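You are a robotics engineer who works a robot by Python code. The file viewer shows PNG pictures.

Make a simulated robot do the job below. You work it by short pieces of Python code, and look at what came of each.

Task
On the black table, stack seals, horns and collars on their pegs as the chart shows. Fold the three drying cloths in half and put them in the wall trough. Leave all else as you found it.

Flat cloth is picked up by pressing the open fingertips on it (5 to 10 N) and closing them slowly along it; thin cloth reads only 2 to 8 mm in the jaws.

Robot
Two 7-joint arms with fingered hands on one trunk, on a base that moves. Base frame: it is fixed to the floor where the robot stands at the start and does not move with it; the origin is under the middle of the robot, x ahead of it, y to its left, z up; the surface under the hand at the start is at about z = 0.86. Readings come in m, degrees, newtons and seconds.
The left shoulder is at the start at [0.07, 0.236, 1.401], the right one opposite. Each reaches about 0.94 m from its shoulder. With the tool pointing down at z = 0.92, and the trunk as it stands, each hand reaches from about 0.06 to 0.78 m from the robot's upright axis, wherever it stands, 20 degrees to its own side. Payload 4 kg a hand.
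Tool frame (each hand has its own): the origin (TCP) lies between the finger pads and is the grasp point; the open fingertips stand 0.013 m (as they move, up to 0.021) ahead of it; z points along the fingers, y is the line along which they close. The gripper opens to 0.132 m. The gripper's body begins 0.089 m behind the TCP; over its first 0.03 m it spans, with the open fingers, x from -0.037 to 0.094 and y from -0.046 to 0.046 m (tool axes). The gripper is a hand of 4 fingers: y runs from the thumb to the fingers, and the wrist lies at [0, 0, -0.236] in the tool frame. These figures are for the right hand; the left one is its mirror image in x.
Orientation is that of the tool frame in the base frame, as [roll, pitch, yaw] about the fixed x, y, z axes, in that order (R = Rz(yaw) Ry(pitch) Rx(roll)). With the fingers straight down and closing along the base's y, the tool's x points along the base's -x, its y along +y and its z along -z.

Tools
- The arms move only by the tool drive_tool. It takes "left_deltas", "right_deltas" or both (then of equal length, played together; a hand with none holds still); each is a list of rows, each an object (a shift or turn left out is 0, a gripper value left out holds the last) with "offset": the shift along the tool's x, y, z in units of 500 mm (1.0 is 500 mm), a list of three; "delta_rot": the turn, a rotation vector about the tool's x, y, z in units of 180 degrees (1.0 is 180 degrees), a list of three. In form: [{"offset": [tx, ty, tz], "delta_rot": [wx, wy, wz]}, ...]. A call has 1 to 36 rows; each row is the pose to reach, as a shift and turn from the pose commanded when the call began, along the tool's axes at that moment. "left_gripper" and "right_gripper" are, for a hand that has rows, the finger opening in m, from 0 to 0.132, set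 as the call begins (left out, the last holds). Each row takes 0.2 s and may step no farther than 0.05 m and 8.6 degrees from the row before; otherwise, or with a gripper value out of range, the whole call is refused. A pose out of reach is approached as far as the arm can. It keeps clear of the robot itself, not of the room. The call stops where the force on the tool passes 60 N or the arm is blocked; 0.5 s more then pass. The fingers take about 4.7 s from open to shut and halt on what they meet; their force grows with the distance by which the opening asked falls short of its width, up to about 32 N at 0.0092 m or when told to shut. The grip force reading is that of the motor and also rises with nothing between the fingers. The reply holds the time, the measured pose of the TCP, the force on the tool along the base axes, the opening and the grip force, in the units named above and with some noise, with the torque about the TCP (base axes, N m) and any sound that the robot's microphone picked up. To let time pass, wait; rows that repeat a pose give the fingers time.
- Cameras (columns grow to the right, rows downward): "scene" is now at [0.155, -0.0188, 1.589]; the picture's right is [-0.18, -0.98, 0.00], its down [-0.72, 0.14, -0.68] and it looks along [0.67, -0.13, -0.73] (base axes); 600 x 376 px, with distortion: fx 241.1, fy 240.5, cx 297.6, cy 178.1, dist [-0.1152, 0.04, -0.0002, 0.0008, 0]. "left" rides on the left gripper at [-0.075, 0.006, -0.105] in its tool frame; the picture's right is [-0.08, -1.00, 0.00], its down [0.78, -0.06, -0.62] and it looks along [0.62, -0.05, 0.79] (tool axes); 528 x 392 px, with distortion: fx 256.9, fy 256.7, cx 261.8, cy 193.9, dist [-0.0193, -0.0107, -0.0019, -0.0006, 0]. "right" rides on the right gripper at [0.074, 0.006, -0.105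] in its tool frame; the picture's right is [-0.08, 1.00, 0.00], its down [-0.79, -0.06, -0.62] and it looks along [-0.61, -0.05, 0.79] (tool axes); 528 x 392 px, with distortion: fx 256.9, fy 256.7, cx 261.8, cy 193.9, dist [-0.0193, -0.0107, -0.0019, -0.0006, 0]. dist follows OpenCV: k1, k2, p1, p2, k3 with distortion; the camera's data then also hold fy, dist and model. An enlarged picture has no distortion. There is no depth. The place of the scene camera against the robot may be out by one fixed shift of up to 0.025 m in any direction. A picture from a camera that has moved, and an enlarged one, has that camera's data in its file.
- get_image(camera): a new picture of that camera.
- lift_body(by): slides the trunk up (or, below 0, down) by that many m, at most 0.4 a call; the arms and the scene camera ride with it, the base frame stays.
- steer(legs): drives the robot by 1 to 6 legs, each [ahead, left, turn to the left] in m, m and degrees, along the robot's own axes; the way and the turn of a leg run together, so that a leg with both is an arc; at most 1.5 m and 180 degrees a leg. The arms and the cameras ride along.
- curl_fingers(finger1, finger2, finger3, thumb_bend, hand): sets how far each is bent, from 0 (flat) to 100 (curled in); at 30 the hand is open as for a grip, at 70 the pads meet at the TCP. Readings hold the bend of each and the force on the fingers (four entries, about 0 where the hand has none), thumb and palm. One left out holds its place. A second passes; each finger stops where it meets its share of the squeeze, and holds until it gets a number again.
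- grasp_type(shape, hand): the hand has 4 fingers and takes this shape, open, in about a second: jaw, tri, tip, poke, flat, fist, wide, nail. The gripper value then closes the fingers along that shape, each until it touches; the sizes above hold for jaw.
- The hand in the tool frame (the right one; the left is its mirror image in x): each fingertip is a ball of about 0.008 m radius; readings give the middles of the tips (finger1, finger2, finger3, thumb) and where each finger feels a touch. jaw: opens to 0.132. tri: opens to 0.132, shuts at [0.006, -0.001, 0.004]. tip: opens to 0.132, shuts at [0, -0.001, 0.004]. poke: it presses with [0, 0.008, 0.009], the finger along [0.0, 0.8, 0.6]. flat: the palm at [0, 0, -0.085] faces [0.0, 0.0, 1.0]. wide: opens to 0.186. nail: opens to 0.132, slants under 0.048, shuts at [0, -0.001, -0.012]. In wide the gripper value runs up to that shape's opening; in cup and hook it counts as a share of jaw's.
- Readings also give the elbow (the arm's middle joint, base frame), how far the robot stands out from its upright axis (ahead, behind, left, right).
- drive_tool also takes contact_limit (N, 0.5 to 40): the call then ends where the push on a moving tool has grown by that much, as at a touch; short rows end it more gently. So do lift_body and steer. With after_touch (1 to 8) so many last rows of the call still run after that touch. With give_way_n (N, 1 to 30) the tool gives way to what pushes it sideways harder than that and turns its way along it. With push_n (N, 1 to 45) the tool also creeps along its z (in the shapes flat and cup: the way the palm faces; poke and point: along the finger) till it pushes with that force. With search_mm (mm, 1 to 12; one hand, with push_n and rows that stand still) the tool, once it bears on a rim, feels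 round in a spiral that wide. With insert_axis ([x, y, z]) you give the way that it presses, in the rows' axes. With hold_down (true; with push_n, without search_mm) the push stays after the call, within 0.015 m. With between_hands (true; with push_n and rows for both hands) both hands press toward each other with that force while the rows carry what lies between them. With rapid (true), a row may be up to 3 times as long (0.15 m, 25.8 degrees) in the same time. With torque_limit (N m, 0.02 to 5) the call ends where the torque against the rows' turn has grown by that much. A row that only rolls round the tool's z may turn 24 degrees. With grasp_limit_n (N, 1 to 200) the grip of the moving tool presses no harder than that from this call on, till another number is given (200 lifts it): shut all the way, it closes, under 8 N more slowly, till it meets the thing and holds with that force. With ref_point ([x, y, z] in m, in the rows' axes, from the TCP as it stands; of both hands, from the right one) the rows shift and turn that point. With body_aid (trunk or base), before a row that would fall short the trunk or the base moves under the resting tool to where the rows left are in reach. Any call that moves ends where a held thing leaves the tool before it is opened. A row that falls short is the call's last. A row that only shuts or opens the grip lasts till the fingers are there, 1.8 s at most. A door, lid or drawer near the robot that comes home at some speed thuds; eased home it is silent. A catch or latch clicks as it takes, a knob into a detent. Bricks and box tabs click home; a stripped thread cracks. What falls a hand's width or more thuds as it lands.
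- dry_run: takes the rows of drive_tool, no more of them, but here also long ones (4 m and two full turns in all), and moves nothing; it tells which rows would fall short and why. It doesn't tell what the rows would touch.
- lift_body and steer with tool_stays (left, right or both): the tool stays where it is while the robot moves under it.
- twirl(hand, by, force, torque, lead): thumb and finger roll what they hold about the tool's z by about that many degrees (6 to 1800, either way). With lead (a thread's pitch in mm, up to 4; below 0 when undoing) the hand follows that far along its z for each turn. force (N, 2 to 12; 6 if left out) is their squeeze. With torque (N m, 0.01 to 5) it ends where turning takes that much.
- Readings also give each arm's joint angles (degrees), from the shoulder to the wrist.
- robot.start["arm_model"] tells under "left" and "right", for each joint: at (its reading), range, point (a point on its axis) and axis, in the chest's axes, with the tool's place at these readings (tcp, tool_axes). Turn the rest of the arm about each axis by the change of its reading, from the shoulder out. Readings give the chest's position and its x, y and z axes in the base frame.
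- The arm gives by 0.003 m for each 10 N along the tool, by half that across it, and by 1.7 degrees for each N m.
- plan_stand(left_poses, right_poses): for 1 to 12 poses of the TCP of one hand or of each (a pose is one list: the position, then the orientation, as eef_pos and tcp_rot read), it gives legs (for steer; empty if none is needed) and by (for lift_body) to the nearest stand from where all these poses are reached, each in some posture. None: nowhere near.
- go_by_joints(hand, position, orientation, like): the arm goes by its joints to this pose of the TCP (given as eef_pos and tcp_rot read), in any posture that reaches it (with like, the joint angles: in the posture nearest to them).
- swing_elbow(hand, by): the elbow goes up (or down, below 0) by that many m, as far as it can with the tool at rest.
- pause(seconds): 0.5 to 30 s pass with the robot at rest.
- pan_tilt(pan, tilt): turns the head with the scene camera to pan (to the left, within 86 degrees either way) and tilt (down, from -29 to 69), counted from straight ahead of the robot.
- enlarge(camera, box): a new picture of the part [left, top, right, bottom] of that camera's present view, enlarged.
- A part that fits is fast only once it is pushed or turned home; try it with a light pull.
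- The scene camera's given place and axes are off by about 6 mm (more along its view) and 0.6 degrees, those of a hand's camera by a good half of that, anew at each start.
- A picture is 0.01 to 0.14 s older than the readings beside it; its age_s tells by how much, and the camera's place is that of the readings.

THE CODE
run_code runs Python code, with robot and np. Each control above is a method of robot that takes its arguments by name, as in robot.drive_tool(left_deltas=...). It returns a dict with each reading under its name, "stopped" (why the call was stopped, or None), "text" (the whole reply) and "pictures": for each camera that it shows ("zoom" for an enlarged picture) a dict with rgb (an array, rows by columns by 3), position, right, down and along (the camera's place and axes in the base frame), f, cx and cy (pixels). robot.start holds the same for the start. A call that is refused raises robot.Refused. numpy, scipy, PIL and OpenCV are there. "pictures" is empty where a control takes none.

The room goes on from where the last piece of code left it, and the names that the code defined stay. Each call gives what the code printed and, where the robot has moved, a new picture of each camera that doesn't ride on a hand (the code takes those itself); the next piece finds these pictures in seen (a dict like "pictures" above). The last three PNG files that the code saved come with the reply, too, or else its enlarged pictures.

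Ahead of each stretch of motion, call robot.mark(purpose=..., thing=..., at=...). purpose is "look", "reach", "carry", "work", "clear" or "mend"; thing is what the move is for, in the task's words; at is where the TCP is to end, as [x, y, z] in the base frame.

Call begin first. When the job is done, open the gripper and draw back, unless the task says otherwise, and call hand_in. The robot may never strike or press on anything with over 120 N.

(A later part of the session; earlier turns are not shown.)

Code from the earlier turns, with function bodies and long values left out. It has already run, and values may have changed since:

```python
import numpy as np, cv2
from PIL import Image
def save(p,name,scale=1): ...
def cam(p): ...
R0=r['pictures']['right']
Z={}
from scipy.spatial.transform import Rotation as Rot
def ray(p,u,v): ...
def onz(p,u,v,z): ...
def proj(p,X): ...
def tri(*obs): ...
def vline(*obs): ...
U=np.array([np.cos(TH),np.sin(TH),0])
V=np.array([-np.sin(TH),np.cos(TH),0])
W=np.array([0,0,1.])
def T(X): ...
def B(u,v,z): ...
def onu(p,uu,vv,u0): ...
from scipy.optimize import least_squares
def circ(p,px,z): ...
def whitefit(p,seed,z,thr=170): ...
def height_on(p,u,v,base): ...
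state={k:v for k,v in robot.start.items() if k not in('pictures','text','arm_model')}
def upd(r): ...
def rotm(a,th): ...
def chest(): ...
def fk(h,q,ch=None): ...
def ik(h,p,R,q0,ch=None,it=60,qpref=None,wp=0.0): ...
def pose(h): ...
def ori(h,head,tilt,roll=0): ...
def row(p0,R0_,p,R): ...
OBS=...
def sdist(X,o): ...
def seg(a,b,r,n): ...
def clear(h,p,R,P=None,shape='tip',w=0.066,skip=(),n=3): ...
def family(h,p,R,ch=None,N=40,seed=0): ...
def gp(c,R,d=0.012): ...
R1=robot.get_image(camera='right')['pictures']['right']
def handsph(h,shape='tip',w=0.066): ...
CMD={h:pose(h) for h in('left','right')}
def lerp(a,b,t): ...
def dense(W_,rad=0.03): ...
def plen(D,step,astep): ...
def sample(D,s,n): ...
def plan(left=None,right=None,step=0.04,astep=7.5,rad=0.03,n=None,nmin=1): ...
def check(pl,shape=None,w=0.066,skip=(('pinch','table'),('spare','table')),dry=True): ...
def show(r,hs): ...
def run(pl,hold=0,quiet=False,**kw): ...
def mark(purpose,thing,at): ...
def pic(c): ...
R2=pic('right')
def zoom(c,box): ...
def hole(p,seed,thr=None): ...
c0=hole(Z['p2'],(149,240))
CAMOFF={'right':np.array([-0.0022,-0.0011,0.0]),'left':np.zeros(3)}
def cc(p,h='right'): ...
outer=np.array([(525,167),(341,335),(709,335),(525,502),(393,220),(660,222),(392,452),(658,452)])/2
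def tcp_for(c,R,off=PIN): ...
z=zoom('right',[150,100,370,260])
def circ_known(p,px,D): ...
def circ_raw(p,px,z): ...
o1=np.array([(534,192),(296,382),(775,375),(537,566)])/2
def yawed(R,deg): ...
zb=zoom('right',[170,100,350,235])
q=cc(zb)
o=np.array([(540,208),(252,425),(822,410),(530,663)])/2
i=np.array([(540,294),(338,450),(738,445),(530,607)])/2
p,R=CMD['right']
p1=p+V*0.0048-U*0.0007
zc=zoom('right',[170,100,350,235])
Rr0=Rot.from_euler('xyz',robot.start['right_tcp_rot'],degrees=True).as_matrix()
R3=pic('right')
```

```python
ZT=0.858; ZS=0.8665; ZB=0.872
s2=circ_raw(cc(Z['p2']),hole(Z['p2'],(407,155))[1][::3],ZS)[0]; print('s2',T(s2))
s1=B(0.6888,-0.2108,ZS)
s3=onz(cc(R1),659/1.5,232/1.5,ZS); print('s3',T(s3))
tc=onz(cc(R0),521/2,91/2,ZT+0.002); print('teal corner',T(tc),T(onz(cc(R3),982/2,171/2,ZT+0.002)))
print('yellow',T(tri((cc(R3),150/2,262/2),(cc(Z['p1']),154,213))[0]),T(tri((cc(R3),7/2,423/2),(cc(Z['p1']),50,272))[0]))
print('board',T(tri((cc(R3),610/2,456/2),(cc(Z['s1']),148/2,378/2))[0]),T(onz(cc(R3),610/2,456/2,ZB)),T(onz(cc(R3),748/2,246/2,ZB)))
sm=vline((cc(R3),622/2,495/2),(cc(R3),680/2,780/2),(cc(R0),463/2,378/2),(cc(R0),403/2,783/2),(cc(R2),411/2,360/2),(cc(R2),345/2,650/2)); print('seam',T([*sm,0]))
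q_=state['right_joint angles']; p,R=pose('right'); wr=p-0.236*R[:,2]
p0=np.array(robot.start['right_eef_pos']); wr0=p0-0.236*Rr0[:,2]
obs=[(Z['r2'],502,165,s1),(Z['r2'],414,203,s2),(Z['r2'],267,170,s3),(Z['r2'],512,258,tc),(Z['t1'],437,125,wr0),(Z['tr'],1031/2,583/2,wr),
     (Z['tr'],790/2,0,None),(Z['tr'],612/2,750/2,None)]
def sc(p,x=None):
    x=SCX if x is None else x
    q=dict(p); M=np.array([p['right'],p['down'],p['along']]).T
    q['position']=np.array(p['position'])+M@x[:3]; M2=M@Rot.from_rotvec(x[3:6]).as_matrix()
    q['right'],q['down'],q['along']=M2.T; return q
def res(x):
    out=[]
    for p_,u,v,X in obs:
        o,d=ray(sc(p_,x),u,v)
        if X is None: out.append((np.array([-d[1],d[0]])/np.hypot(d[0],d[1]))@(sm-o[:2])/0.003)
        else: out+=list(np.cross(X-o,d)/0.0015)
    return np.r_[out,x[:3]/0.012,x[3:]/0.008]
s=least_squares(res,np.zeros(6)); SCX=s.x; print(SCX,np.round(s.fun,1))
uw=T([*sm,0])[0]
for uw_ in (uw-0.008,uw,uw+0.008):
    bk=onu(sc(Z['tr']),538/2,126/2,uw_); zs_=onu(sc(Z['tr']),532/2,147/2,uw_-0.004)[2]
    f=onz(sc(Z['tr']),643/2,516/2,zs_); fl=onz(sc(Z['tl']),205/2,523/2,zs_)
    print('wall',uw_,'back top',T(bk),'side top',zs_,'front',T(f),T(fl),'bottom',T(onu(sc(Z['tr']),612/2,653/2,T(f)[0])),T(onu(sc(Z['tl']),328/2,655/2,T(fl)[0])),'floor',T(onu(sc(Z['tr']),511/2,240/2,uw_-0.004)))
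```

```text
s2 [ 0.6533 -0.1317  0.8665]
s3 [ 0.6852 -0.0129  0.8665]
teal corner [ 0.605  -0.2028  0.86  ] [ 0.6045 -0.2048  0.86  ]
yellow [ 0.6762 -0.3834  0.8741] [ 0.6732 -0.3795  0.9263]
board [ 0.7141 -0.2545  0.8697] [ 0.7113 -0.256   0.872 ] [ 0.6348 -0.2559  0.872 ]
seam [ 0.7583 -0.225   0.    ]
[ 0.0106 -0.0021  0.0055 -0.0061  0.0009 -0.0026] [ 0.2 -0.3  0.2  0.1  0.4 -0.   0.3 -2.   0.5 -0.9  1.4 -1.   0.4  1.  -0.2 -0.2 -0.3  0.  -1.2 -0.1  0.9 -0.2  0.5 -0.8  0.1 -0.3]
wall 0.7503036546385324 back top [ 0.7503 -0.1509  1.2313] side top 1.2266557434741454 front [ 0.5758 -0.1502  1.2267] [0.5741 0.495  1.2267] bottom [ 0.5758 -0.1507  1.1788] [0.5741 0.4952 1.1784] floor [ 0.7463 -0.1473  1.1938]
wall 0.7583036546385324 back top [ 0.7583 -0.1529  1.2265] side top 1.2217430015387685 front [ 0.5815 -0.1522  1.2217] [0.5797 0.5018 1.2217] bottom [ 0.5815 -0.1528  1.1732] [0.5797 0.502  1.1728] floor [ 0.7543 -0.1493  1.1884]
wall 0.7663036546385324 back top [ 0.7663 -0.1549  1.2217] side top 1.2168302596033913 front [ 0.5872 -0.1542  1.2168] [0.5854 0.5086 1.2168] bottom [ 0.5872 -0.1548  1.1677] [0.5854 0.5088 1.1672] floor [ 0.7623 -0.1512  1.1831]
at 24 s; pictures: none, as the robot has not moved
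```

```python
OBS['wall']=('box',np.array([0.757,-2,0]),np.array([1.2,2,3]))
OBS['trough']=('box',np.array([0.578,-0.155,1.169]),np.array([0.82,0.505,1.228]))
OBS['table']=('box',np.array([0.325,-0.63,0.83]),np.array([0.75,0.64,ZT]))
for k,v in zip(['pR','pY','pG','pB'],[-0.297,-0.382,-0.467,-0.552]): o=list(OBS[k]); o[1]=0.675; o[2]=v; OBS[k]=tuple(o)
for u,v in [(114,201),(267,170),(414,203),(502,165)]: print(T(onz(sc(Z['r2']),u,v,ZS)))
for u,v in [(121,140),(497,143)]: print(T(onz(sc(Z['r1']),u,v,0.87)))
Z['h1']=zoom('scene',[350,200,420,290]); save(Z['h1'],'a.png',2)
def chest_at(du,dv,dz,dh=0):
    c,Rc=chest(); Rz=rotm([0,0,1],np.radians(dh)); b=np.array([*state['robot x, y, heading'][:2],0])
    return Rz@(c-b)+b+U*du+V*dv+W*dz,Rz@Rc
keys={'s2':(0.653,-0.132,0.882,215),'s3':(0.685,-0.013,0.882,215),'s4':(0.68,0.26,0.882,215),'pY':(0.675,-0.382,0.887,230),'pB':(0.675,-0.552,0.887,230),'pBup':(0.675,-0.552,0.955,230)}
for du,dv,dz in [(0,0,-0.08),(0.06,0.08,-0.06),(0.08,0.10,-0.08),(0.10,0.12,-0.05),(0.12,0.12,-0.08)]:
    ch=chest_at(du,dv,dz); print(du,dv,dz); q=np.array(state['right_joint angles'])
    for k,(u,v,z_,hd) in keys.items():
        R=ori('right',hd,0); p=B(u,v,z_)
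        q2,e,a,P=ik('right',p,R,q,ch)
        print('  ',k,'e%.3f'%e,np.round(q2),T(P[3]),[c for c in clear('right',p,R,P,w=0.05,n=30) if c[1] in('fore','upper')][:3])
```

```text
[0.6605 0.1144 0.8665]
[ 0.6888 -0.0117  0.8665]
[ 0.6525 -0.1316  0.8665]
[ 0.6892 -0.2104  0.8665]
[0.6951 0.5062 0.87  ]
[0.6867 0.2582 0.87  ]
0 0 -0.08
   s2 e0.000 [  32.   -3.    9.   76.  -26. -108.  -98.] [ 0.3092 -0.1724  1.0438] [(0.009, 'fore', 'trough'), (0.047, 'fore', 'hY'), (0.062, 'fore', 'wall')]
   s3 e0.000 [  43.   -7.   -3.   56.  -19. -100.  -90.] [ 0.351  -0.1352  1.0904] [(0.009, 'fore', 'trough'), (0.03, 'fore', 'wall'), (0.092, 'upper', 'hY')]
   s4 e0.070 [ 65. -23. -11.  14. -29. -78. -59.] [ 0.3795 -0.0338  1.2156] [(-0.026, 'fore', 'trough'), (0.075, 'fore', 'wall'), (0.141, 'upper', 'trough')]
   pY e0.000 [  39.   14.   31.   62.  -40. -105. -125.] [ 0.3465 -0.2838  1.079 ] [(0.04, 'fore', 'wall'), (0.067, 'upper', 'hY'), (0.071, 'fore', 'hB')]
   pB e0.000 [  51.   36.   24.   28.  -33.  -87. -140.] [ 0.3648 -0.3974  1.1715] [(0.04, 'fore', 'wall'), (0.114, 'fore', 'hR'), (0.138, 'fore', 'hB')]
   pBup e0.000 [  52.   34.   31.   39.  -39. -100. -137.] [ 0.3693 -0.3905  1.1714] [(0.04, 'fore', 'wall'), (0.151, 'fore', 'hR'), (0.164, 'fore', 'hB')]
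0.06 0.08 -0.06
   s2 e0.000 [  21.   -4.   21.   90.  -31. -112. -105.] [ 0.3143 -0.1027  1.0295] [(0.009, 'fore', 'trough'), (0.062, 'fore', 'wall'), (0.07, 'fore', 'hY')]
   s3 e0.000 [  27.   -6.    5.   79.  -25. -107.  -94.] [ 0.344  -0.0806  1.0491] [(0.009, 'fore', 'trough'), (0.03, 'fore', 'wall'), (0.11, 'upper', 'hY')]
   s4 e0.000 [ 49. -21. -18.  36. -12. -89. -77.] [0.4028 0.0351 1.1574] [(-0.004, 'fore', 'trough'), (0.035, 'fore', 'wall'), (0.118, 'upper', 'trough')]
   pY e0.000 [  32.   16.   43.   68.  -44. -106. -132.] [ 0.3742 -0.2254  1.0766] [(0.04, 'fore', 'wall'), (0.043, 'upper', 'hY'), (0.053, 'fore', 'hY')]
   pB e0.000 [  45.   43.   30.   26.  -33.  -84. -148.] [ 0.3934 -0.3551  1.1895] [(0.04, 'fore', 'wall'), (0.116, 'fore', 'hR'), (0.136, 'fore', 'hB')]
   pBup e0.000 [  45.   41.   38.   38.  -41.  -97. -144.] [ 0.396  -0.3489  1.185 ] [(0.04, 'fore', 'wall'), (0.156, 'fore', 'hR'), (0.163, 'fore', 'hB')]
0.08 0.1 -0.08
   s2 e0.000 [  18.   -2.   18.   98.  -18. -115. -116.] [ 0.3177 -0.0958  1.0008] [(0.009, 'fore', 'trough'), (0.062, 'fore', 'wall'), (0.068, 'fore', 'hY')]
   s3 e0.000 [  24.   -7.    9.   87.  -27. -113.  -96.] [ 0.3479 -0.0556  1.0209] [(0.009, 'fore', 'trough'), (0.03, 'fore', 'wall'), (0.105, 'upper', 'table')]
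   s4 e0.000 [ 41. -19. -18.  53. -15. -98. -76.] [0.3985 0.0395 1.0978] [(0.009, 'fore', 'trough'), (0.035, 'fore', 'wall'), (0.135, 'upper', 'trough')]
   pY e0.000 [  32.   15.   48.   73.  -45. -111. -136.] [ 0.3934 -0.2015  1.0548] [(0.019, 'upper', 'hY'), (0.032, 'fore', 'hY'), (0.04, 'fore', 'wall')]
   pB e0.000 [  42.   44.   36.   31.  -38.  -89. -148.] [ 0.401  -0.3424  1.1621] [(0.04, 'fore', 'wall'), (0.107, 'fore', 'hR'), (0.122, 'fore', 'hB')]
   pBup e0.000 [  45.   42.   43.   41.  -42. -102. -146.] [ 0.4099 -0.3348  1.1641] [(0.04, 'fore', 'wall'), (0.145, 'fore', 'hR'), (0.145, 'upper', 'hY')]
0.1 0.12 -0.05
   s2 e0.000 [  16.   -6.   28.   97.  -34. -113. -110.] [ 0.3231 -0.0607  1.0266] [(0.009, 'fore', 'trough'), (0.062, 'fore', 'wall'), (0.09, 'fore', 'hY')]
   s3 e0.000 [  20.   -6.   10.   89.  -28. -110.  -97.] [ 0.3433 -0.0457  1.0369] [(0.009, 'fore', 'trough'), (0.03, 'fore', 'wall'), (0.121, 'upper', 'table')]
   s4 e0.000 [ 35. -17. -19.  60. -16. -98. -75.] [0.3967 0.0424 1.0984] [(0.009, 'fore', 'trough'), (0.035, 'fore', 'wall'), (0.137, 'upper', 'trough')]
   pY e0.000 [  29.   16.   50.   71.  -46. -107. -137.] [ 0.3954 -0.1935  1.0754] [(0.04, 'fore', 'wall'), (0.04, 'upper', 'hY'), (0.051, 'fore', 'hY')]
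   pB e0.000 [  41.   46.   35.   25.  -34.  -82. -152.] [ 0.412  -0.3336  1.1962] [(0.04, 'fore', 'wall'), (0.118, 'fore', 'hR'), (0.135, 'fore', 'hB')]
   pBup e0.000 [  41.   44.   44.   38.  -42.  -97. -148.] [ 0.4144 -0.327   1.1898] [(0.04, 'fore', 'wall'), (0.157, 'fore', 'hR'), (0.163, 'fore', 'hB')]
0.12 0.12 -0.08
   s2 e0.005 [  10.    2.   13.  106.    0. -115. -129.] [ 0.315  -0.1072  0.9855] [(0.013, 'fore', 'trough'), (0.063, 'fore', 'hY'), (0.064, 'fore', 'wall')]
   s3 e0.000 [  17.   -6.    7.   97.  -18. -115. -104.] [ 0.3496 -0.0478  1.0009] [(0.009, 'fore', 'trough'), (0.03, 'fore', 'wall'), (0.085, 'upper', 'table')]
   s4 e0.000 [  32.  -18.  -19.   69.  -17. -105.  -74.] [0.4007 0.0453 1.0588] [(0.009, 'fore', 'trough'), (0.035, 'fore', 'wall'), (0.143, 'upper', 'table')]
   pY e0.000 [  30.   13.   55.   79.  -47. -114. -141.] [ 0.4192 -0.1728  1.0419] [(0.015, 'upper', 'hY'), (0.024, 'fore', 'hY'), (0.04, 'fore', 'wall')]
   pB e0.000 [  35.   42.   47.   40.  -43.  -93. -148.] [ 0.4183 -0.324   1.1373] [(0.04, 'fore', 'wall'), (0.096, 'fore', 'hR'), (0.105, 'fore', 'hB')]
   pBup e0.000 [  40.   40.   52.   48.  -45. -106. -149.] [ 0.4344 -0.3143  1.1434] [(0.04, 'fore', 'wall'), (0.117, 'upper', 'hY'), (0.13, 'fore', 'hB')]
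at 24 s; pictures: a.png
```

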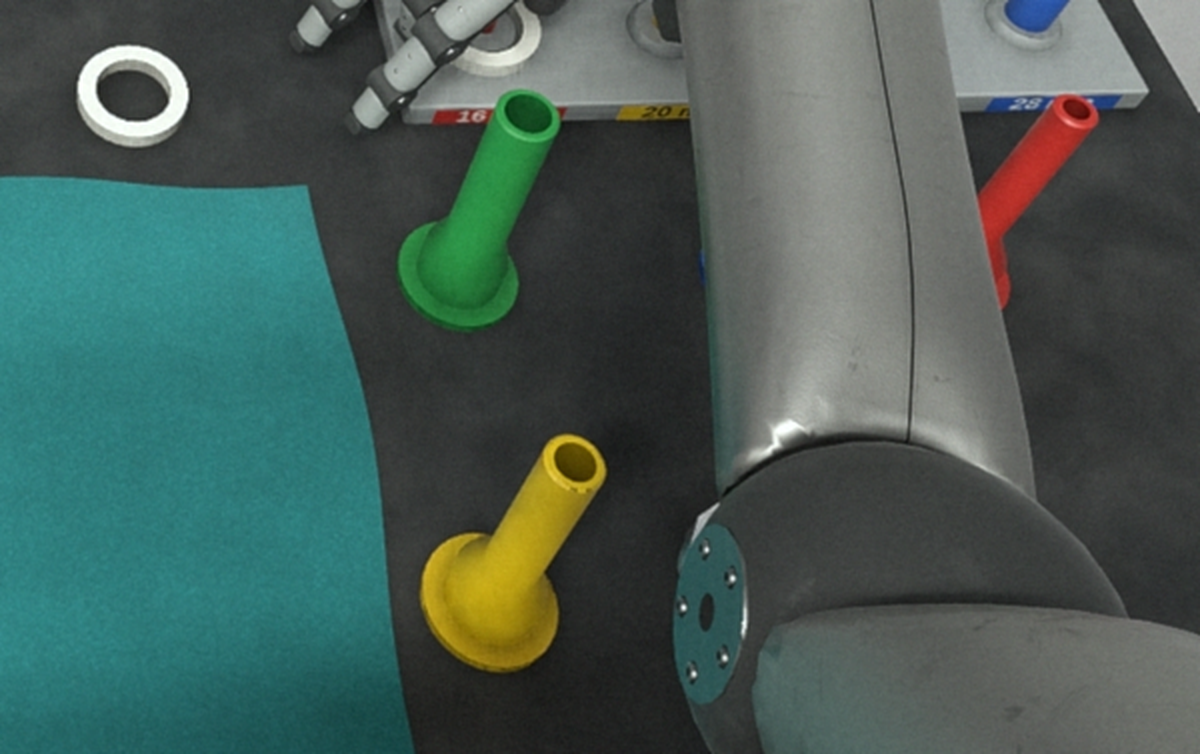

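```python
q=sc(Z['h1'])
def horn_from(q,fl,top,zf=0.862):
    c,d=circ_raw(q,fl,zf); return T(c),round(d,4),height_on(q,*top,c)
print('G',horn_from(q,np.array([(398,262),(420,226),(425,305),(462,322),(500,314),(518,282)])/2,(527/2,116/2)))
print('Y',horn_from(q,np.array([(422,585),(470,533),(445,640),(505,665),(558,610),(545,645)])/2,(574/2,463/2)))
print('R top',T(onz(q,1074/2,113/2,0.978)),T(onz(sc(Z['t3']),354,197,0.978)),'B top',T(onz(sc(Z['t3']),238,199,0.978)))
print('pegs',T(onz(sc(Z['t3']),225,146,0.876)),T(onz(sc(Z['t3']),327,144,0.876)))
```

```text
G (array([ 0.5596, -0.2612,  0.862 ]), np.float64(0.0496), (np.float64(0.9786122057220838), np.float64(0.0001386951317120943)))
Y (array([ 0.4215, -0.241 ,  0.862 ]), np.float64(0.0498), (np.float64(0.9809998363059481), np.float64(0.00012351860901057415)))
R top [ 0.5564 -0.4718  0.978 ] [ 0.5572 -0.4725  0.978 ] B top [ 0.5575 -0.3925  0.978 ]
pegs [ 0.6761 -0.4663  0.876 ] [ 0.6761 -0.552   0.876 ]
at 24 s; pictures: none, as the robot has not moved
```

```python
HP={'G':[0.5596,-0.2612],'Y':[0.4215,-0.241],'B':[0.5575,-0.3925],'R':[0.557,-0.472]}
HD={'R':0.016,'Y':0.020,'G':0.024,'B':0.028}
for k in HP: OBS['h'+k]=('cyl',*HP[k],0.858,0.981,HD[k]/2+0.001)
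def sealR(hd,tilt=0): return ori('right',hd,tilt)@rotm([1,0,0],np.radians(-1.3))
p,R=CMD['right']
R2_=sealR(232)
c2=B(0.653,-0.1317,0.867)
way=[(p+W*0.060,R),(B(0.682,-0.235,0.945),sealR(220)),(B(0.680,-0.218,0.892),R2_),(tcp_for(c2+W*0.015,R2_)+U*0.004-V*0.025,R2_),(tcp_for(c2+W*0.014,R2_),R2_)]
pl=plan(right=way,step=0.028,rad=0.015)
check(pl,w=0.058)
for p_,R_ in pl['right']: print(T(p_),clear('right',p_,R_,None,w=0.058,skip=(('pinch','table'),('spare','table'))))
```

```text
right 11 rows; ikerr 0.000 q [  31.   -0.    8.   64.  -32.  -97. -108.] elbow [ 0.3098 -0.1902  1.1218] [((0.004, 8), ('fore', 'trough')), ((0.005, 8), ('wrist', 'trough')), ((0.011, 2), ('pinch', 'pR')), ((0.02, 4), ('body', 'wall')), ((0.028, 7), ('cam', 'hG'))]
['every row is in reach']
[ 0.6747 -0.2964  0.9015] [(0.021, 'pinch', 'pR'), (0.029, 'pinch', 'pY'), (0.039, 'body', 'wall')]
[ 0.6747 -0.2964  0.9285] [(0.021, 'pinch', 'pR'), (0.035, 'pinch', 'pY'), (0.039, 'body', 'wall')]
[ 0.6763 -0.2824  0.9463] [(0.011, 'pinch', 'pR'), (0.034, 'body', 'wall'), (0.048, 'spare', 'hG')]
[ 0.6792 -0.258   0.9456] [(0.011, 'pinch', 'pR'), (0.026, 'body', 'wall'), (0.038, 'wrist', 'wall')]
[ 0.6815 -0.2358  0.94  ] [(0.02, 'body', 'wall'), (0.03, 'pinch', 'pR'), (0.031, 'wrist', 'wall')]
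[ 0.6809 -0.2256  0.9156] [(0.02, 'body', 'wall'), (0.03, 'wrist', 'wall'), (0.034, 'pinch', 'wall')]
[ 0.6778 -0.2126  0.8932] [(0.023, 'body', 'wall'), (0.031, 'wrist', 'trough'), (0.033, 'wrist', 'wall')]
[ 0.6683 -0.1877  0.8896] [(0.014, 'wrist', 'trough'), (0.028, 'cam', 'hG'), (0.032, 'body', 'wall')]
[ 0.6588 -0.1625  0.8876] [(0.005, 'wrist', 'trough'), (0.033, 'cam', 'hG'), (0.042, 'body', 'wall')]
[ 0.6538 -0.1416  0.8865] [(0.005, 'wrist', 'trough'), (0.045, 'body', 'trough'), (0.046, 'cam', 'hG')]
[ 0.6521 -0.131   0.886 ] [(0.005, 'wrist', 'trough'), (0.045, 'body', 'trough'), (0.048, 'body', 'wall')]
at 24 s; pictures: scene
```

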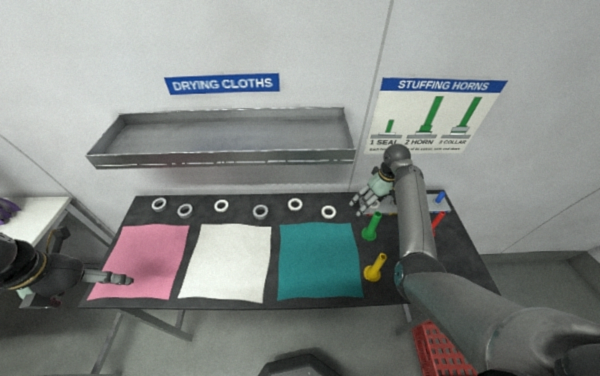

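```python
mark('clear','seal',p+W*0.06)
r=run({'right':[CMD['right']]},right_gripper=0.058,quiet=True); print(state['right_gripper_width'])
mark('reach','seal',tcp_for(c2,R2_))
r=run(pl)
za=zoom('right',[170,100,350,235]); save(za,'a.png',2)
zs=zoom('scene',[330,170,430,235]); save(zs,'b.png',1.5)
```

```text
0.0617
right T [ 0.6537 -0.1293  0.8851] err [ 0.0016  0.0017 -0.0009] ang 0.4 F [0.5, -0.5, -0.2] w 0.0583 ff 0.0 [0.0, 0.0, 0.1, 0.1, 0.0, 0.0] q [30.9, -0.6, 8.5, 64.6, -33.7, -97.0, -106.1] elb [ 0.3087 -0.1906  1.1199]
t 28.3 stopped None {"right joints allow a turn about the tool's z of": [360.0, -120.0]} chest [0.0044, 0.002, 1.4018]
at 28 s; pictures: scene, a.png, b.png
```

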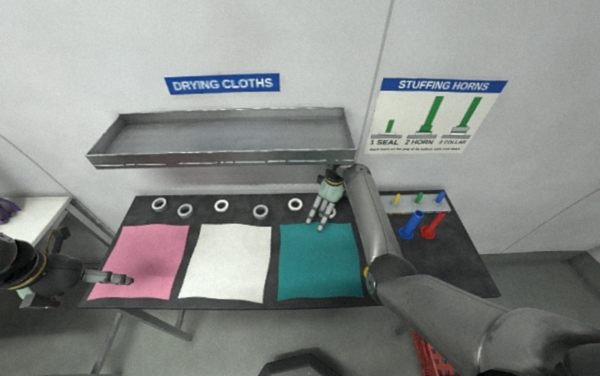

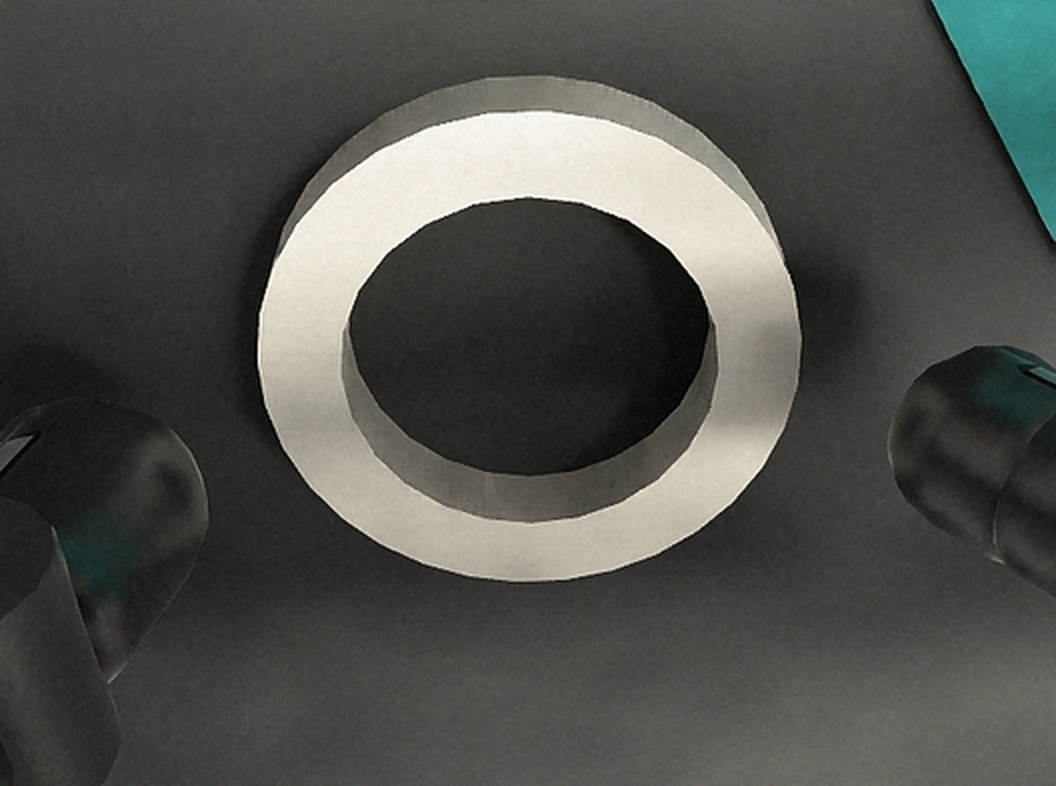

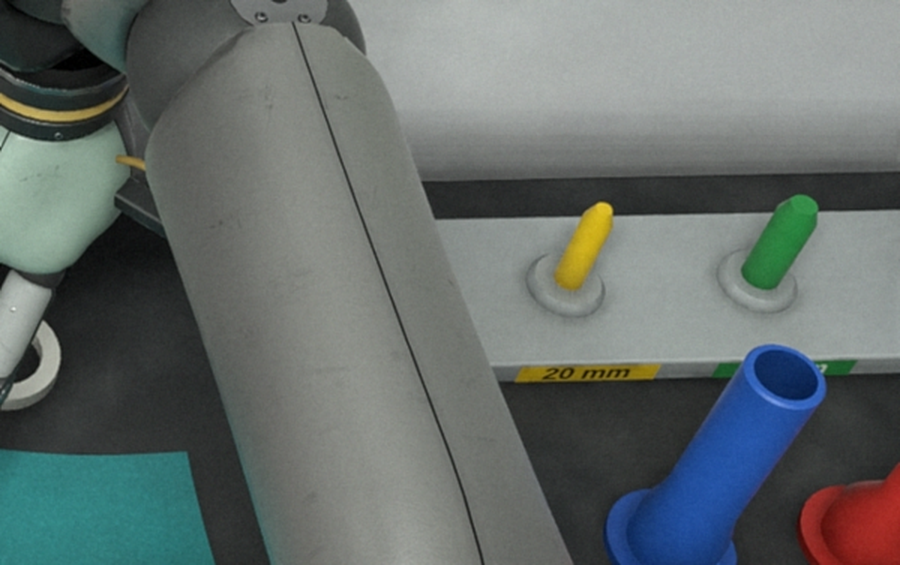

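```python
from scipy.ndimage import map_coordinates, gaussian_filter
def ringfit(p,c,rads,span=0.004,fitz=True,chan=None,draw=None):
    """rads: list of (radius, dz, sign) ; sign=-1: darker outward. returns centre (base frame)"""
    g=p['rgb'].astype(float); g=g.mean(2) if chan is None else chan(g); g=gaussian_filter(np.log(g.clip(0)+25),1.0)
    c=np.array(c,float); ang=np.linspace(0,2*np.pi,72,endpoint=False); E=np.c_[np.cos(ang),np.sin(ang),0*ang]
    for sp in (span,span/2,0.001):
        obs=[]
        for r,dz,sg in rads:
            t=np.linspace(-sp,sp,41)
            for e in E:
                px=proj(p,c+W*dz+np.outer(r+t,e))
                if px.min()<2 or px[:,0].max()>g.shape[1]-3 or px[:,1].max()>g.shape[0]-3: continue
                v=map_coordinates(g,[px[:,1],px[:,0]],order=1); d=sg*np.gradient(v)/(t[1]-t[0])*0.001; k=np.argmax(d)
                if d[k]>0.12 and 0<k<40: obs.append((ray(p,*px[k])[1],r,dz))
        D=np.array([o[0] for o in obs]); rr=np.array([o[1] for o in obs]); dzs=np.array([o[2] for o in obs]); o=np.array(p['position'])
        def f(x):
            z_=x[2] if fitz else c[2]
            P=o+D*((z_+dzs-o[2])/D[:,2])[:,None]; return np.linalg.norm(P[:,:2]-x[:2],axis=1)-rr
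        s=least_squares(f,c,loss='cauchy',f_scale=0.0003); c=np.array([s.x[0],s.x[1],s.x[2] if fitz else c[2]])
    if draw:
        im=cv2.resize(p['rgb'],None,fx=2,fy=2,interpolation=cv2.INTER_CUBIC)
        for r,dz,sg in rads:
            for x in proj(p,c+W*dz+r*E): cv2.circle(im,(int(round(2*x[0]+.5)),int(round(2*x[1]+.5))),1,(255,0,255),-1)
        Image.fromarray(im).save(draw)
    return c,int((np.abs(s.fun)<0.0005).sum())
SEAL=[(0.0245,0,-1),(0.0171,0,1)]
c,n=ringfit(cc(za),c2,SEAL,draw='a.png'); print(T(c),n, pose('right')[1].T@(c-pose('right')[0]))
print('manual',T(circ_known(cc(za),np.array([(530,110),(257,345),(802,345),(530,582)])/2,0.049)[0]))
```

```text
[ 0.6533 -0.132   0.8668] 138 [ 0.0024 -0.0017  0.0182]
manual [ 0.6531 -0.1321  0.8675]
at 28 s; pictures: a.png
```

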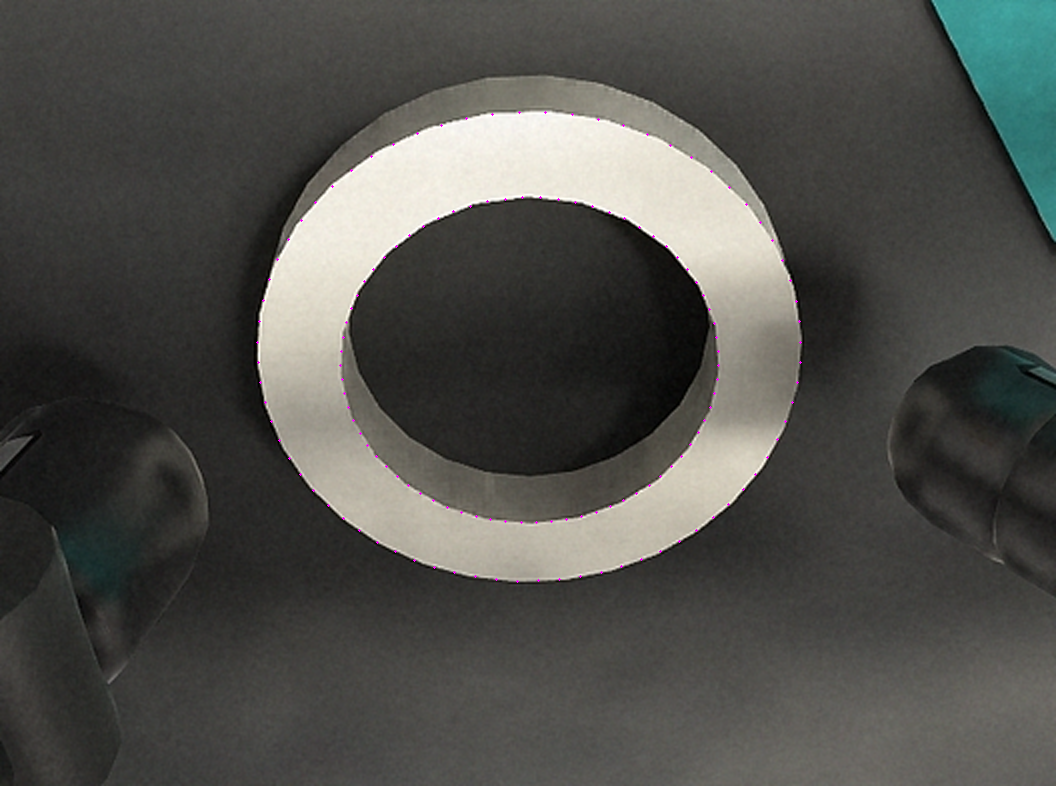

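```python
def run(pl,hold=0,quiet=False,**kw):
    hs=list(pl); pl={h:v+[v[-1]]*hold for h,v in pl.items()}; n=len(pl[hs[0]])
    for k in range(0,n,36):
        r=upd(robot.drive_tool(**{h+'_deltas':[row(*CMD[h],p,R) for p,R in pl[h][k:k+36]] for h in hs},**kw))
        for h in hs: CMD[h]=pl[h][k:k+36][-1]
        if r['stopped']: break
    if not quiet or r['stopped'] and 'contact_limit' not in kw: show(r,hs)
    sync()
    return r
def show(r,hs):
    for h in hs:
        p,R=pose(h)
        print(h,'T',T(p),'err',T(p-CMD[h][0]),'ang %.1f'%np.degrees(Rot.from_matrix(R.T@CMD[h][1]).magnitude()),'F',state[h+'_force'],'w',state[h+'_gripper_width'],'ff',state[h+'_finger forces'][:5],'touch',r.get(h+'_touch'),'q',state[h+'_joint angles'],'elb',T(state[h+'_elbow']))
    ex={k:v for k,v in r.items() if k not in robot.start and k!='pictures' and 'touch' not in k and 'allow a turn' not in k and 'stopped' not in k and 'mean force' not in k}
    print('  t',r['clock'],'stopped',r['stopped'],ex,'chest z',state['chest position'][2])
def sync():
    for h in CMD: CMD[h]=pose(h)
sync()
def pick_seal(c,R):
    c=np.array(c); p=tcp_for(c,R,np.array([0,-0.001,0.006]))
    mark('reach','seal',p)
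    pl={'right':[(p+W*0.007,R)]+[(p+W*d,R) for d in (0.003,0,-0.003,-0.006)]}
    r=run(pl,contact_limit=2.5,grasp_limit_n=5)
    r=run({'right':[CMD['right']]*2},right_gripper=0.034,grasp_limit_n=5,push_n=3)
    r=run({'right':[CMD['right']]*4},push_n=12)
    print(state['right_fingertips'])
    p,R=CMD['right']
    mark('carry','seal',p+W*0.007)
    r=run({'right':[(p+W*d,R) for d in (0.001,0.003,0.006,0.010,0.0135)]})
    print(state['right_fingertips'])
    return r
r=pick_seal(c,R2_)
za=zoom('right',[170,100,350,235]); save(za,'a.png',1.5)
```

```text
right T [ 0.6532 -0.1317  0.8721] err [ 0.0005 -0.0003  0.0052] ang 0.2 F [0.6, -0.1, 0.1] w 0.0576 ff [0.1, 0.0, 0.0, 0.1, 0.2] touch None q [31.0, 0.3, 7.5, 62.3, -33.6, -94.9, -106.0] elb [ 0.3105 -0.1955  1.1201]
  t 29.9 stopped stopped in row 5 (right hand): the force on the tool changed by as much as was asked; the commanded pose now lies on the row's line, as far along as the tool got {} chest z 1.4018
right T [ 0.6532 -0.132   0.8719] err [ 0.     -0.0003 -0.0002] ang 0.2 F [0.9, 0.5, 3.4] w 0.0456 ff [0.0, 4.6, 0.1, 0.1, 5.0] touch [None, [-0.0007, 0.0239, 0.0072], None, [0.0005, -0.0289, 0.0088]] q [31.0, 0.4, 7.5, 62.1, -33.6, -94.7, -106.1] elb [ 0.3105 -0.1955  1.1201]
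  t 31.5 stopped None {} chest z 1.4016
right T [ 0.6533 -0.1318  0.8714] err [ 0.0001  0.0002 -0.0005] ang 0.3 F [-0.8, -1.2, 13.7] w 0.0456 ff [0.0, 8.3, 0.0, 0.0, 11.6] touch [None, [-0.0009, 0.0257, 0.009], None, [0.0015, -0.0322, 0.011]] q [31.1, 0.7, 7.0, 61.9, -33.5, -94.2, -105.8] elb [ 0.3109 -0.1965  1.1209]
  t 32.5 stopped None {} chest z 1.4019
[[0.0231, 0.0915, -0.0028], [0.0001, 0.0303, 0.0056], [-0.0228, 0.0881, -0.0011], [-0.0004, -0.0315, 0.0036]]
right T [ 0.6522 -0.1319  0.878 ] err [-0.0011 -0.0001 -0.0069] ang 0.5 F [0.9, -0.6, 0.8] w 0.0336 ff [0.1, 0.8, 0.1, 0.0, 0.6] touch [None, [-0.0007, 0.0196, 0.0125], None, [-0.0006, -0.0269, 0.0129]] q [30.9, -0.1, 8.4, 63.4, -34.2, -96.2, -106.0] elb [ 0.3092 -0.1926  1.12  ]
  t 34.1 stopped stopped in row 5 (right hand): the held thing left the tool; the commanded pose is now the measured one {} chest z 1.4016
[[0.0229, 0.0953, -0.0061], [0.0005, 0.0218, 0.004], [-0.024, 0.0935, -0.004], [0.0, -0.0257, 0.0033]]
at 34 s; pictures: scene, a.png
```

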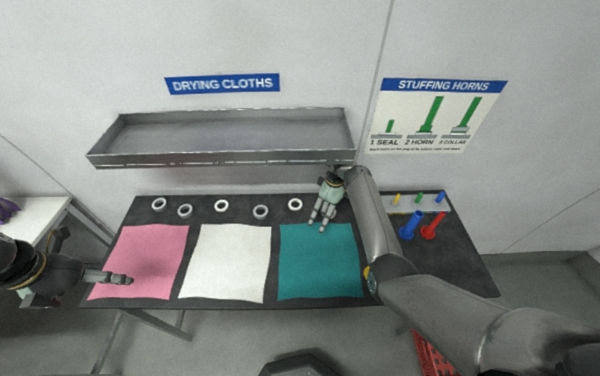

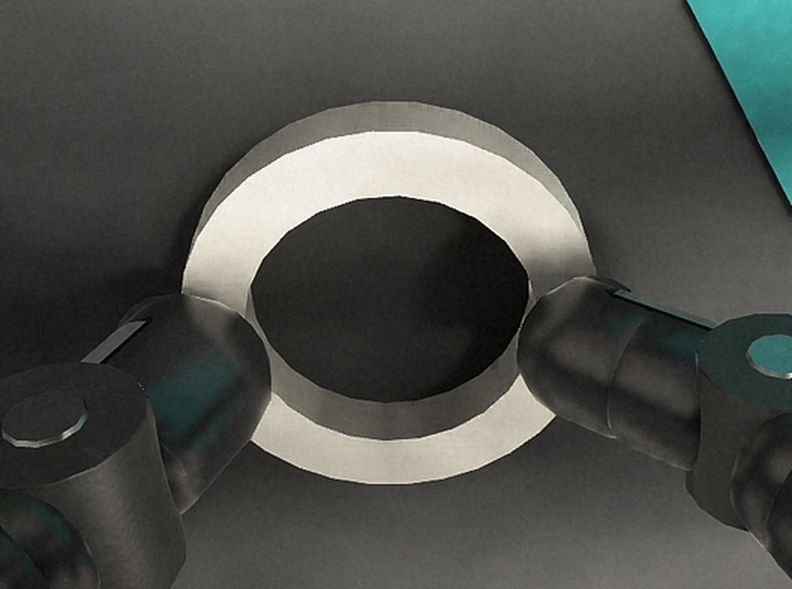

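```python
p,R=CMD['right']
mark('mend','seal',p)
R2_=ori('right',232,0)
r=run({'right':[(p+W*0.004,R),(p+W*0.008,R2_)]},right_gripper=0.05,quiet=True)
r=upd(robot.grasp_type(shape='nail',hand='right')); sync(); print(state['right_fingertips'],state['right_gripper_width'])
r=run({'right':[CMD['right']]*2},right_gripper=0.055)
print(state['right_fingertips'],state['right_bend'])
za=zoom('right',[150,100,370,265]); save(za,'a.png',2)
```

```text
[[0.023, 0.0999, -0.0101], [0.0004, 0.0727, 0.0057], [-0.0219, 0.1032, -0.0118], [-0.0002, -0.0717, 0.0046]] 0.1315
right T [ 0.6516 -0.1313  0.886 ] err [-0.0001 -0.     -0.0001] ang 0.0 F [-0.2, -0.2, 0.2] w 0.0552 ff [0.1, 0.0, 0.0, 0.0, 0.0] touch None q [29.9, -0.3, 7.7, 66.4, -34.5, -96.9, -105.2] elb [ 0.304  -0.1926  1.1159]
  t 38.8 stopped None {} chest z 1.4016
[[0.0239, 0.0989, -0.0086], [-0.0003, 0.0356, -0.0058], [-0.0228, 0.1028, -0.0123], [0.0002, -0.0374, -0.0073]] [4.0, 56.0, 2.0, 42.0]
at 39 s; pictures: scene, a.png
```

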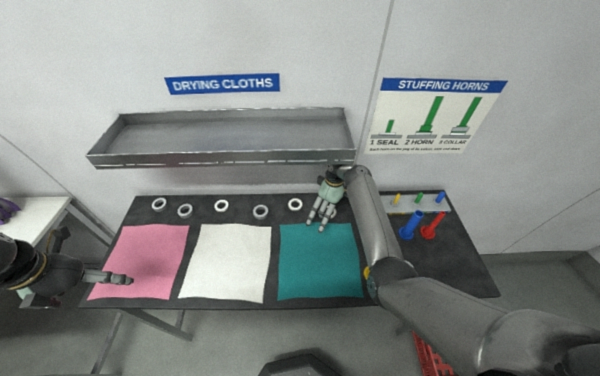

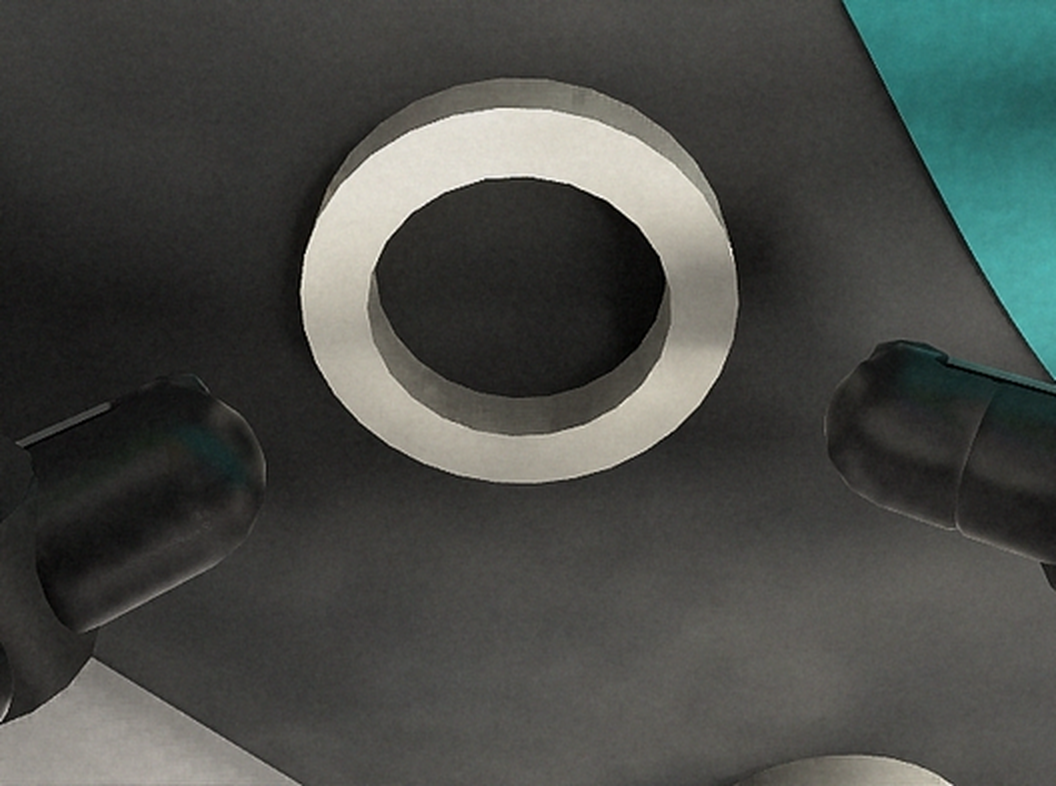

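```python
c,n=ringfit(cc(za),c,SEAL); print(T(c),n)
R2_=ori('right',232,0)@rotm([1,0,0],np.radians(-1.0))
p=tcp_for(c,R2_,np.array([0,-0.0003,-0.010]))
mark('mend','seal',p)
r=run({'right':[(p+W*0.022,R2_),(p+W*0.016,R2_),(p+W*0.014,R2_)]},right_gripper=0.051)
print(state['right_fingertips'])
zb=zoom('right',[150,100,370,265]); save(zb,'a.png',2)
c_,n=ringfit(cc(zb),c,SEAL); print(T(c_),n,pose('right')[1].T@(c_-pose('right')[0]))
```

```text
[ 0.6539 -0.1334  0.8667] 137
right T [ 0.6543 -0.1334  0.8709] err [ 0.0007 -0.0003  0.0001] ang 0.2 F [0.2, -0.5, 0.2] w 0.0511 ff [0.0, 0.0, 0.0, 0.0, 0.0] touch None q [30.9, 0.6, 7.5, 62.2, -34.1, -94.3, -105.6] elb [ 0.3098 -0.1967  1.1199]
  t 39.9 stopped None {} chest z 1.4016
[[0.0239, 0.0989, -0.0086], [0.0001, 0.0325, -0.0074], [-0.0228, 0.1028, -0.0123], [0.0003, -0.0342, -0.0098]]
[ 0.6539 -0.1333  0.8667] 137 [0.0002 0.0003 0.0043]
at 40 s; pictures: scene, a.png
```

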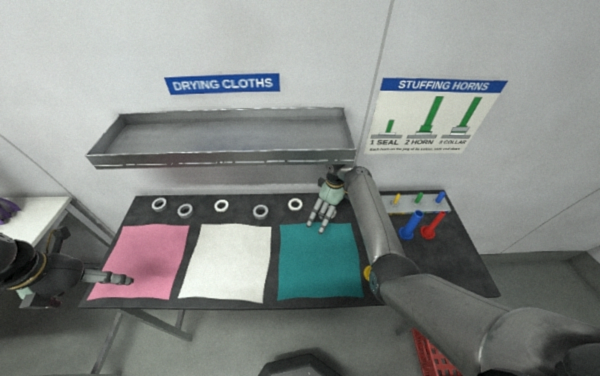

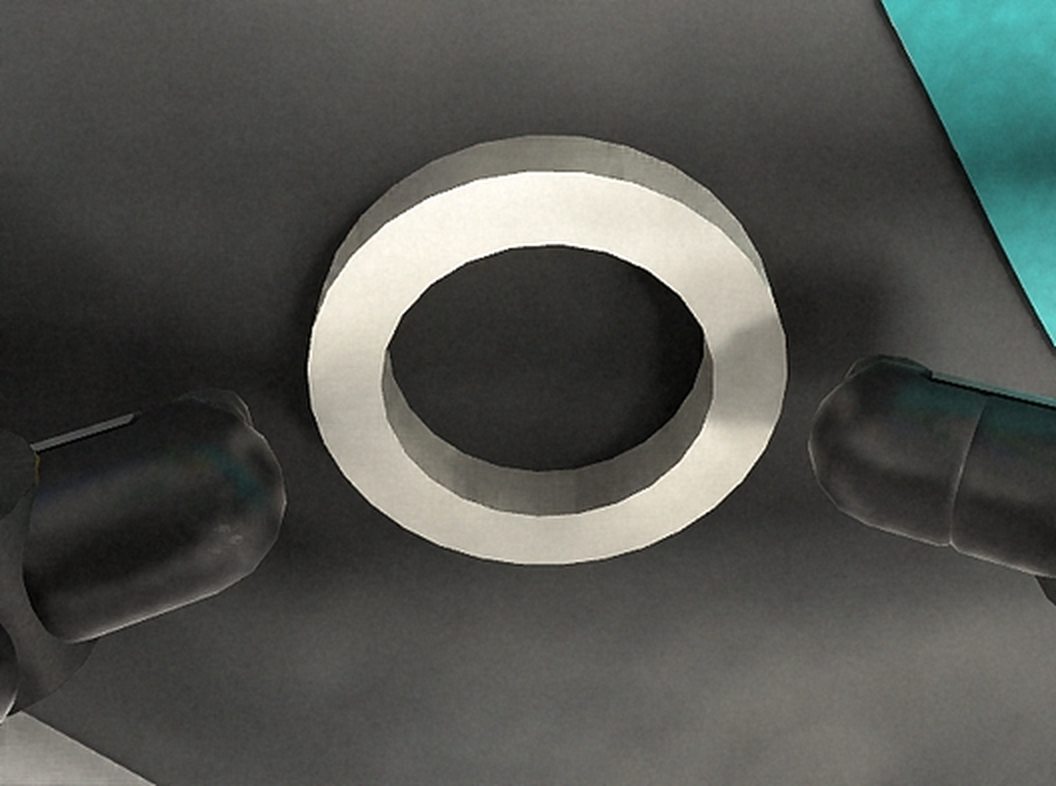

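```python
p,R=CMD['right']; p=p+R[:,1]*0.0004
mark('mend','seal',p-W*0.012)
r=run({'right':[(p-W*d,R2_) for d in (0.004,0.008,0.011,0.014,0.017,0.02)]},contact_limit=3)
r=run({'right':[CMD['right']]*2},push_n=4,right_gripper=0.030,grasp_limit_n=5)
print(state['right_fingertips'])
r=run({'right':[CMD['right']]*3},push_n=6)
print(state['right_fingertips'])
zb=zoom('right',[150,100,370,265]); save(zb,'a.png',2)
c_,n=ringfit(cc(zb),c,SEAL); print(T(c_),n,pose('right')[1].T@(c_-pose('right')[0]))
```

```text
right T [ 0.6545 -0.1342  0.8572] err [ 0.0005 -0.001   0.0063] ang 0.4 F [0.1, -0.4, 0.3] w 0.0509 ff [0.1, 0.1, 0.0, 0.1, 0.7] touch [None, None, None, [-0.004, -0.0295, -0.0001]] q [31.1, 1.7, 5.3, 59.8, -33.4, -91.8, -104.9] elb [ 0.3118 -0.2022  1.121 ]
  t 41.6 stopped stopped in row 6 (right hand): the force on the tool changed by as much as was asked; the commanded pose now lies on the row's line, as far along as the tool got {} chest z 1.4016
right T [ 0.653  -0.1326  0.857 ] err [-0.0015  0.0016 -0.0002] ang 1.0 F [-2.0, 1.1, 5.0] w 0.0413 ff [0.0, 4.4, 0.1, 0.0, 4.6] touch [None, [-0.001, 0.0239, -0.0078], None, [0.0014, -0.0245, -0.0088]] q [31.7, 1.4, 6.1, 58.6, -33.6, -92.0, -105.4] elb [ 0.3147 -0.2012  1.1229]
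  t 43.1 stopped None {} chest z 1.4018
[[0.0225, 0.0956, -0.0059], [-0.0004, 0.0296, -0.0092], [-0.023, 0.0961, -0.0069], [-0.0004, -0.0317, -0.0117]]
right T [ 0.6528 -0.1324  0.8571] err [-0.0002  0.0002  0.0001] ang 0.1 F [-0.6, 0.8, 6.7] w 0.041 ff [0.0, 4.6, 0.0, 0.0, 4.9] touch [None, [-0.0005, 0.0239, -0.0079], None, [0.001, -0.0251, -0.009]] q [31.6, 1.4, 6.2, 58.8, -33.7, -91.9, -105.4] elb [ 0.3136 -0.2002  1.1221]
  t 43.9 stopped None {} chest z 1.4018
[[0.0225, 0.0956, -0.0059], [-0.0004, 0.0296, -0.0092], [-0.0227, 0.096, -0.006], [-0.0004, -0.0317, -0.0117]]
[ 0.6539 -0.1327  0.8664] 127 [-0.0004 -0.0008 -0.0094]
at 44 s; pictures: scene, a.png
```

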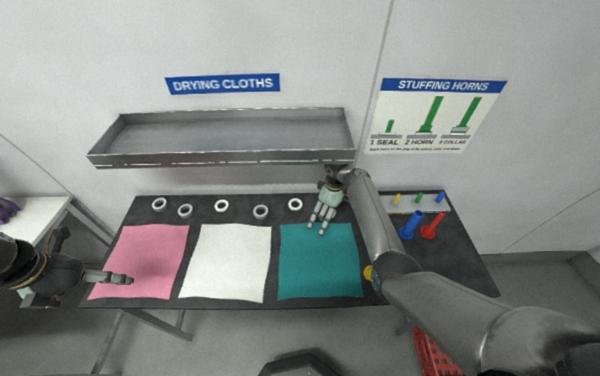

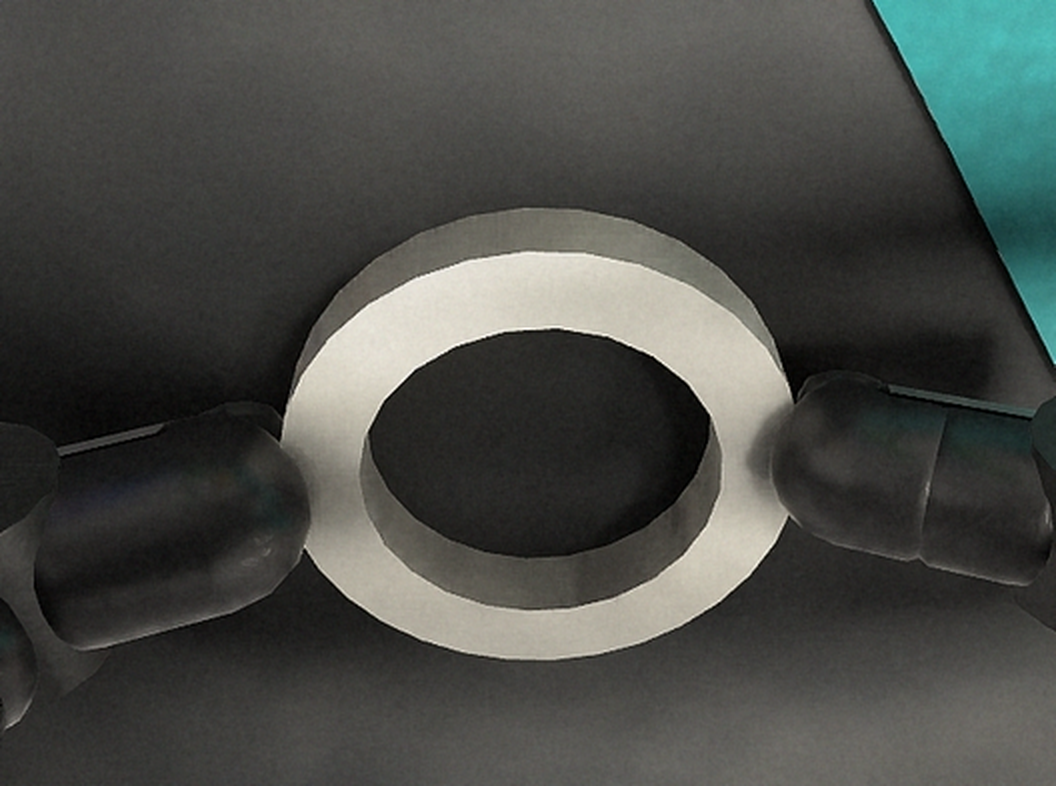

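```python
p,R=CMD['right']
mark('carry','seal',p+W*0.02)
r=run({'right':[(p+W*d,R) for d in (0.002,0.005,0.010,0.016,0.022)]})
print(state['right_fingertips'])
zb=zoom('right',[150,100,370,265]); save(zb,'a.png',1.5)
p,R=pose('right')
c_,n=ringfit(cc(zb),p+R@np.array([0,0,-0.009]),SEAL); print(T(c_),n,R.T@(c_-p))
```

```text
right T [ 0.6536 -0.1337  0.8766] err [ 0.0008 -0.0013 -0.0025] ang 0.8 F [0.1, 0.0, -0.1] w 0.0319 ff [0.1, 0.0, 0.0, 0.0, 0.0] touch None q [30.9, 0.4, 7.5, 63.2, -34.8, -95.5, -104.9] elb [ 0.3098 -0.1957  1.1201]
  t 45.4 stopped stopped in row 5 (right hand): the held thing left the tool; the commanded pose is now the measured one {} chest z 1.4016
[[0.0231, 0.0952, -0.0056], [0.0006, 0.0224, -0.0111], [-0.0235, 0.095, -0.0048], [0.0001, -0.0265, -0.0127]]
[ 0.6541 -0.1331  0.8862] 20 [-0.0007  0.0001 -0.0096]
at 45 s; pictures: scene, a.png
```

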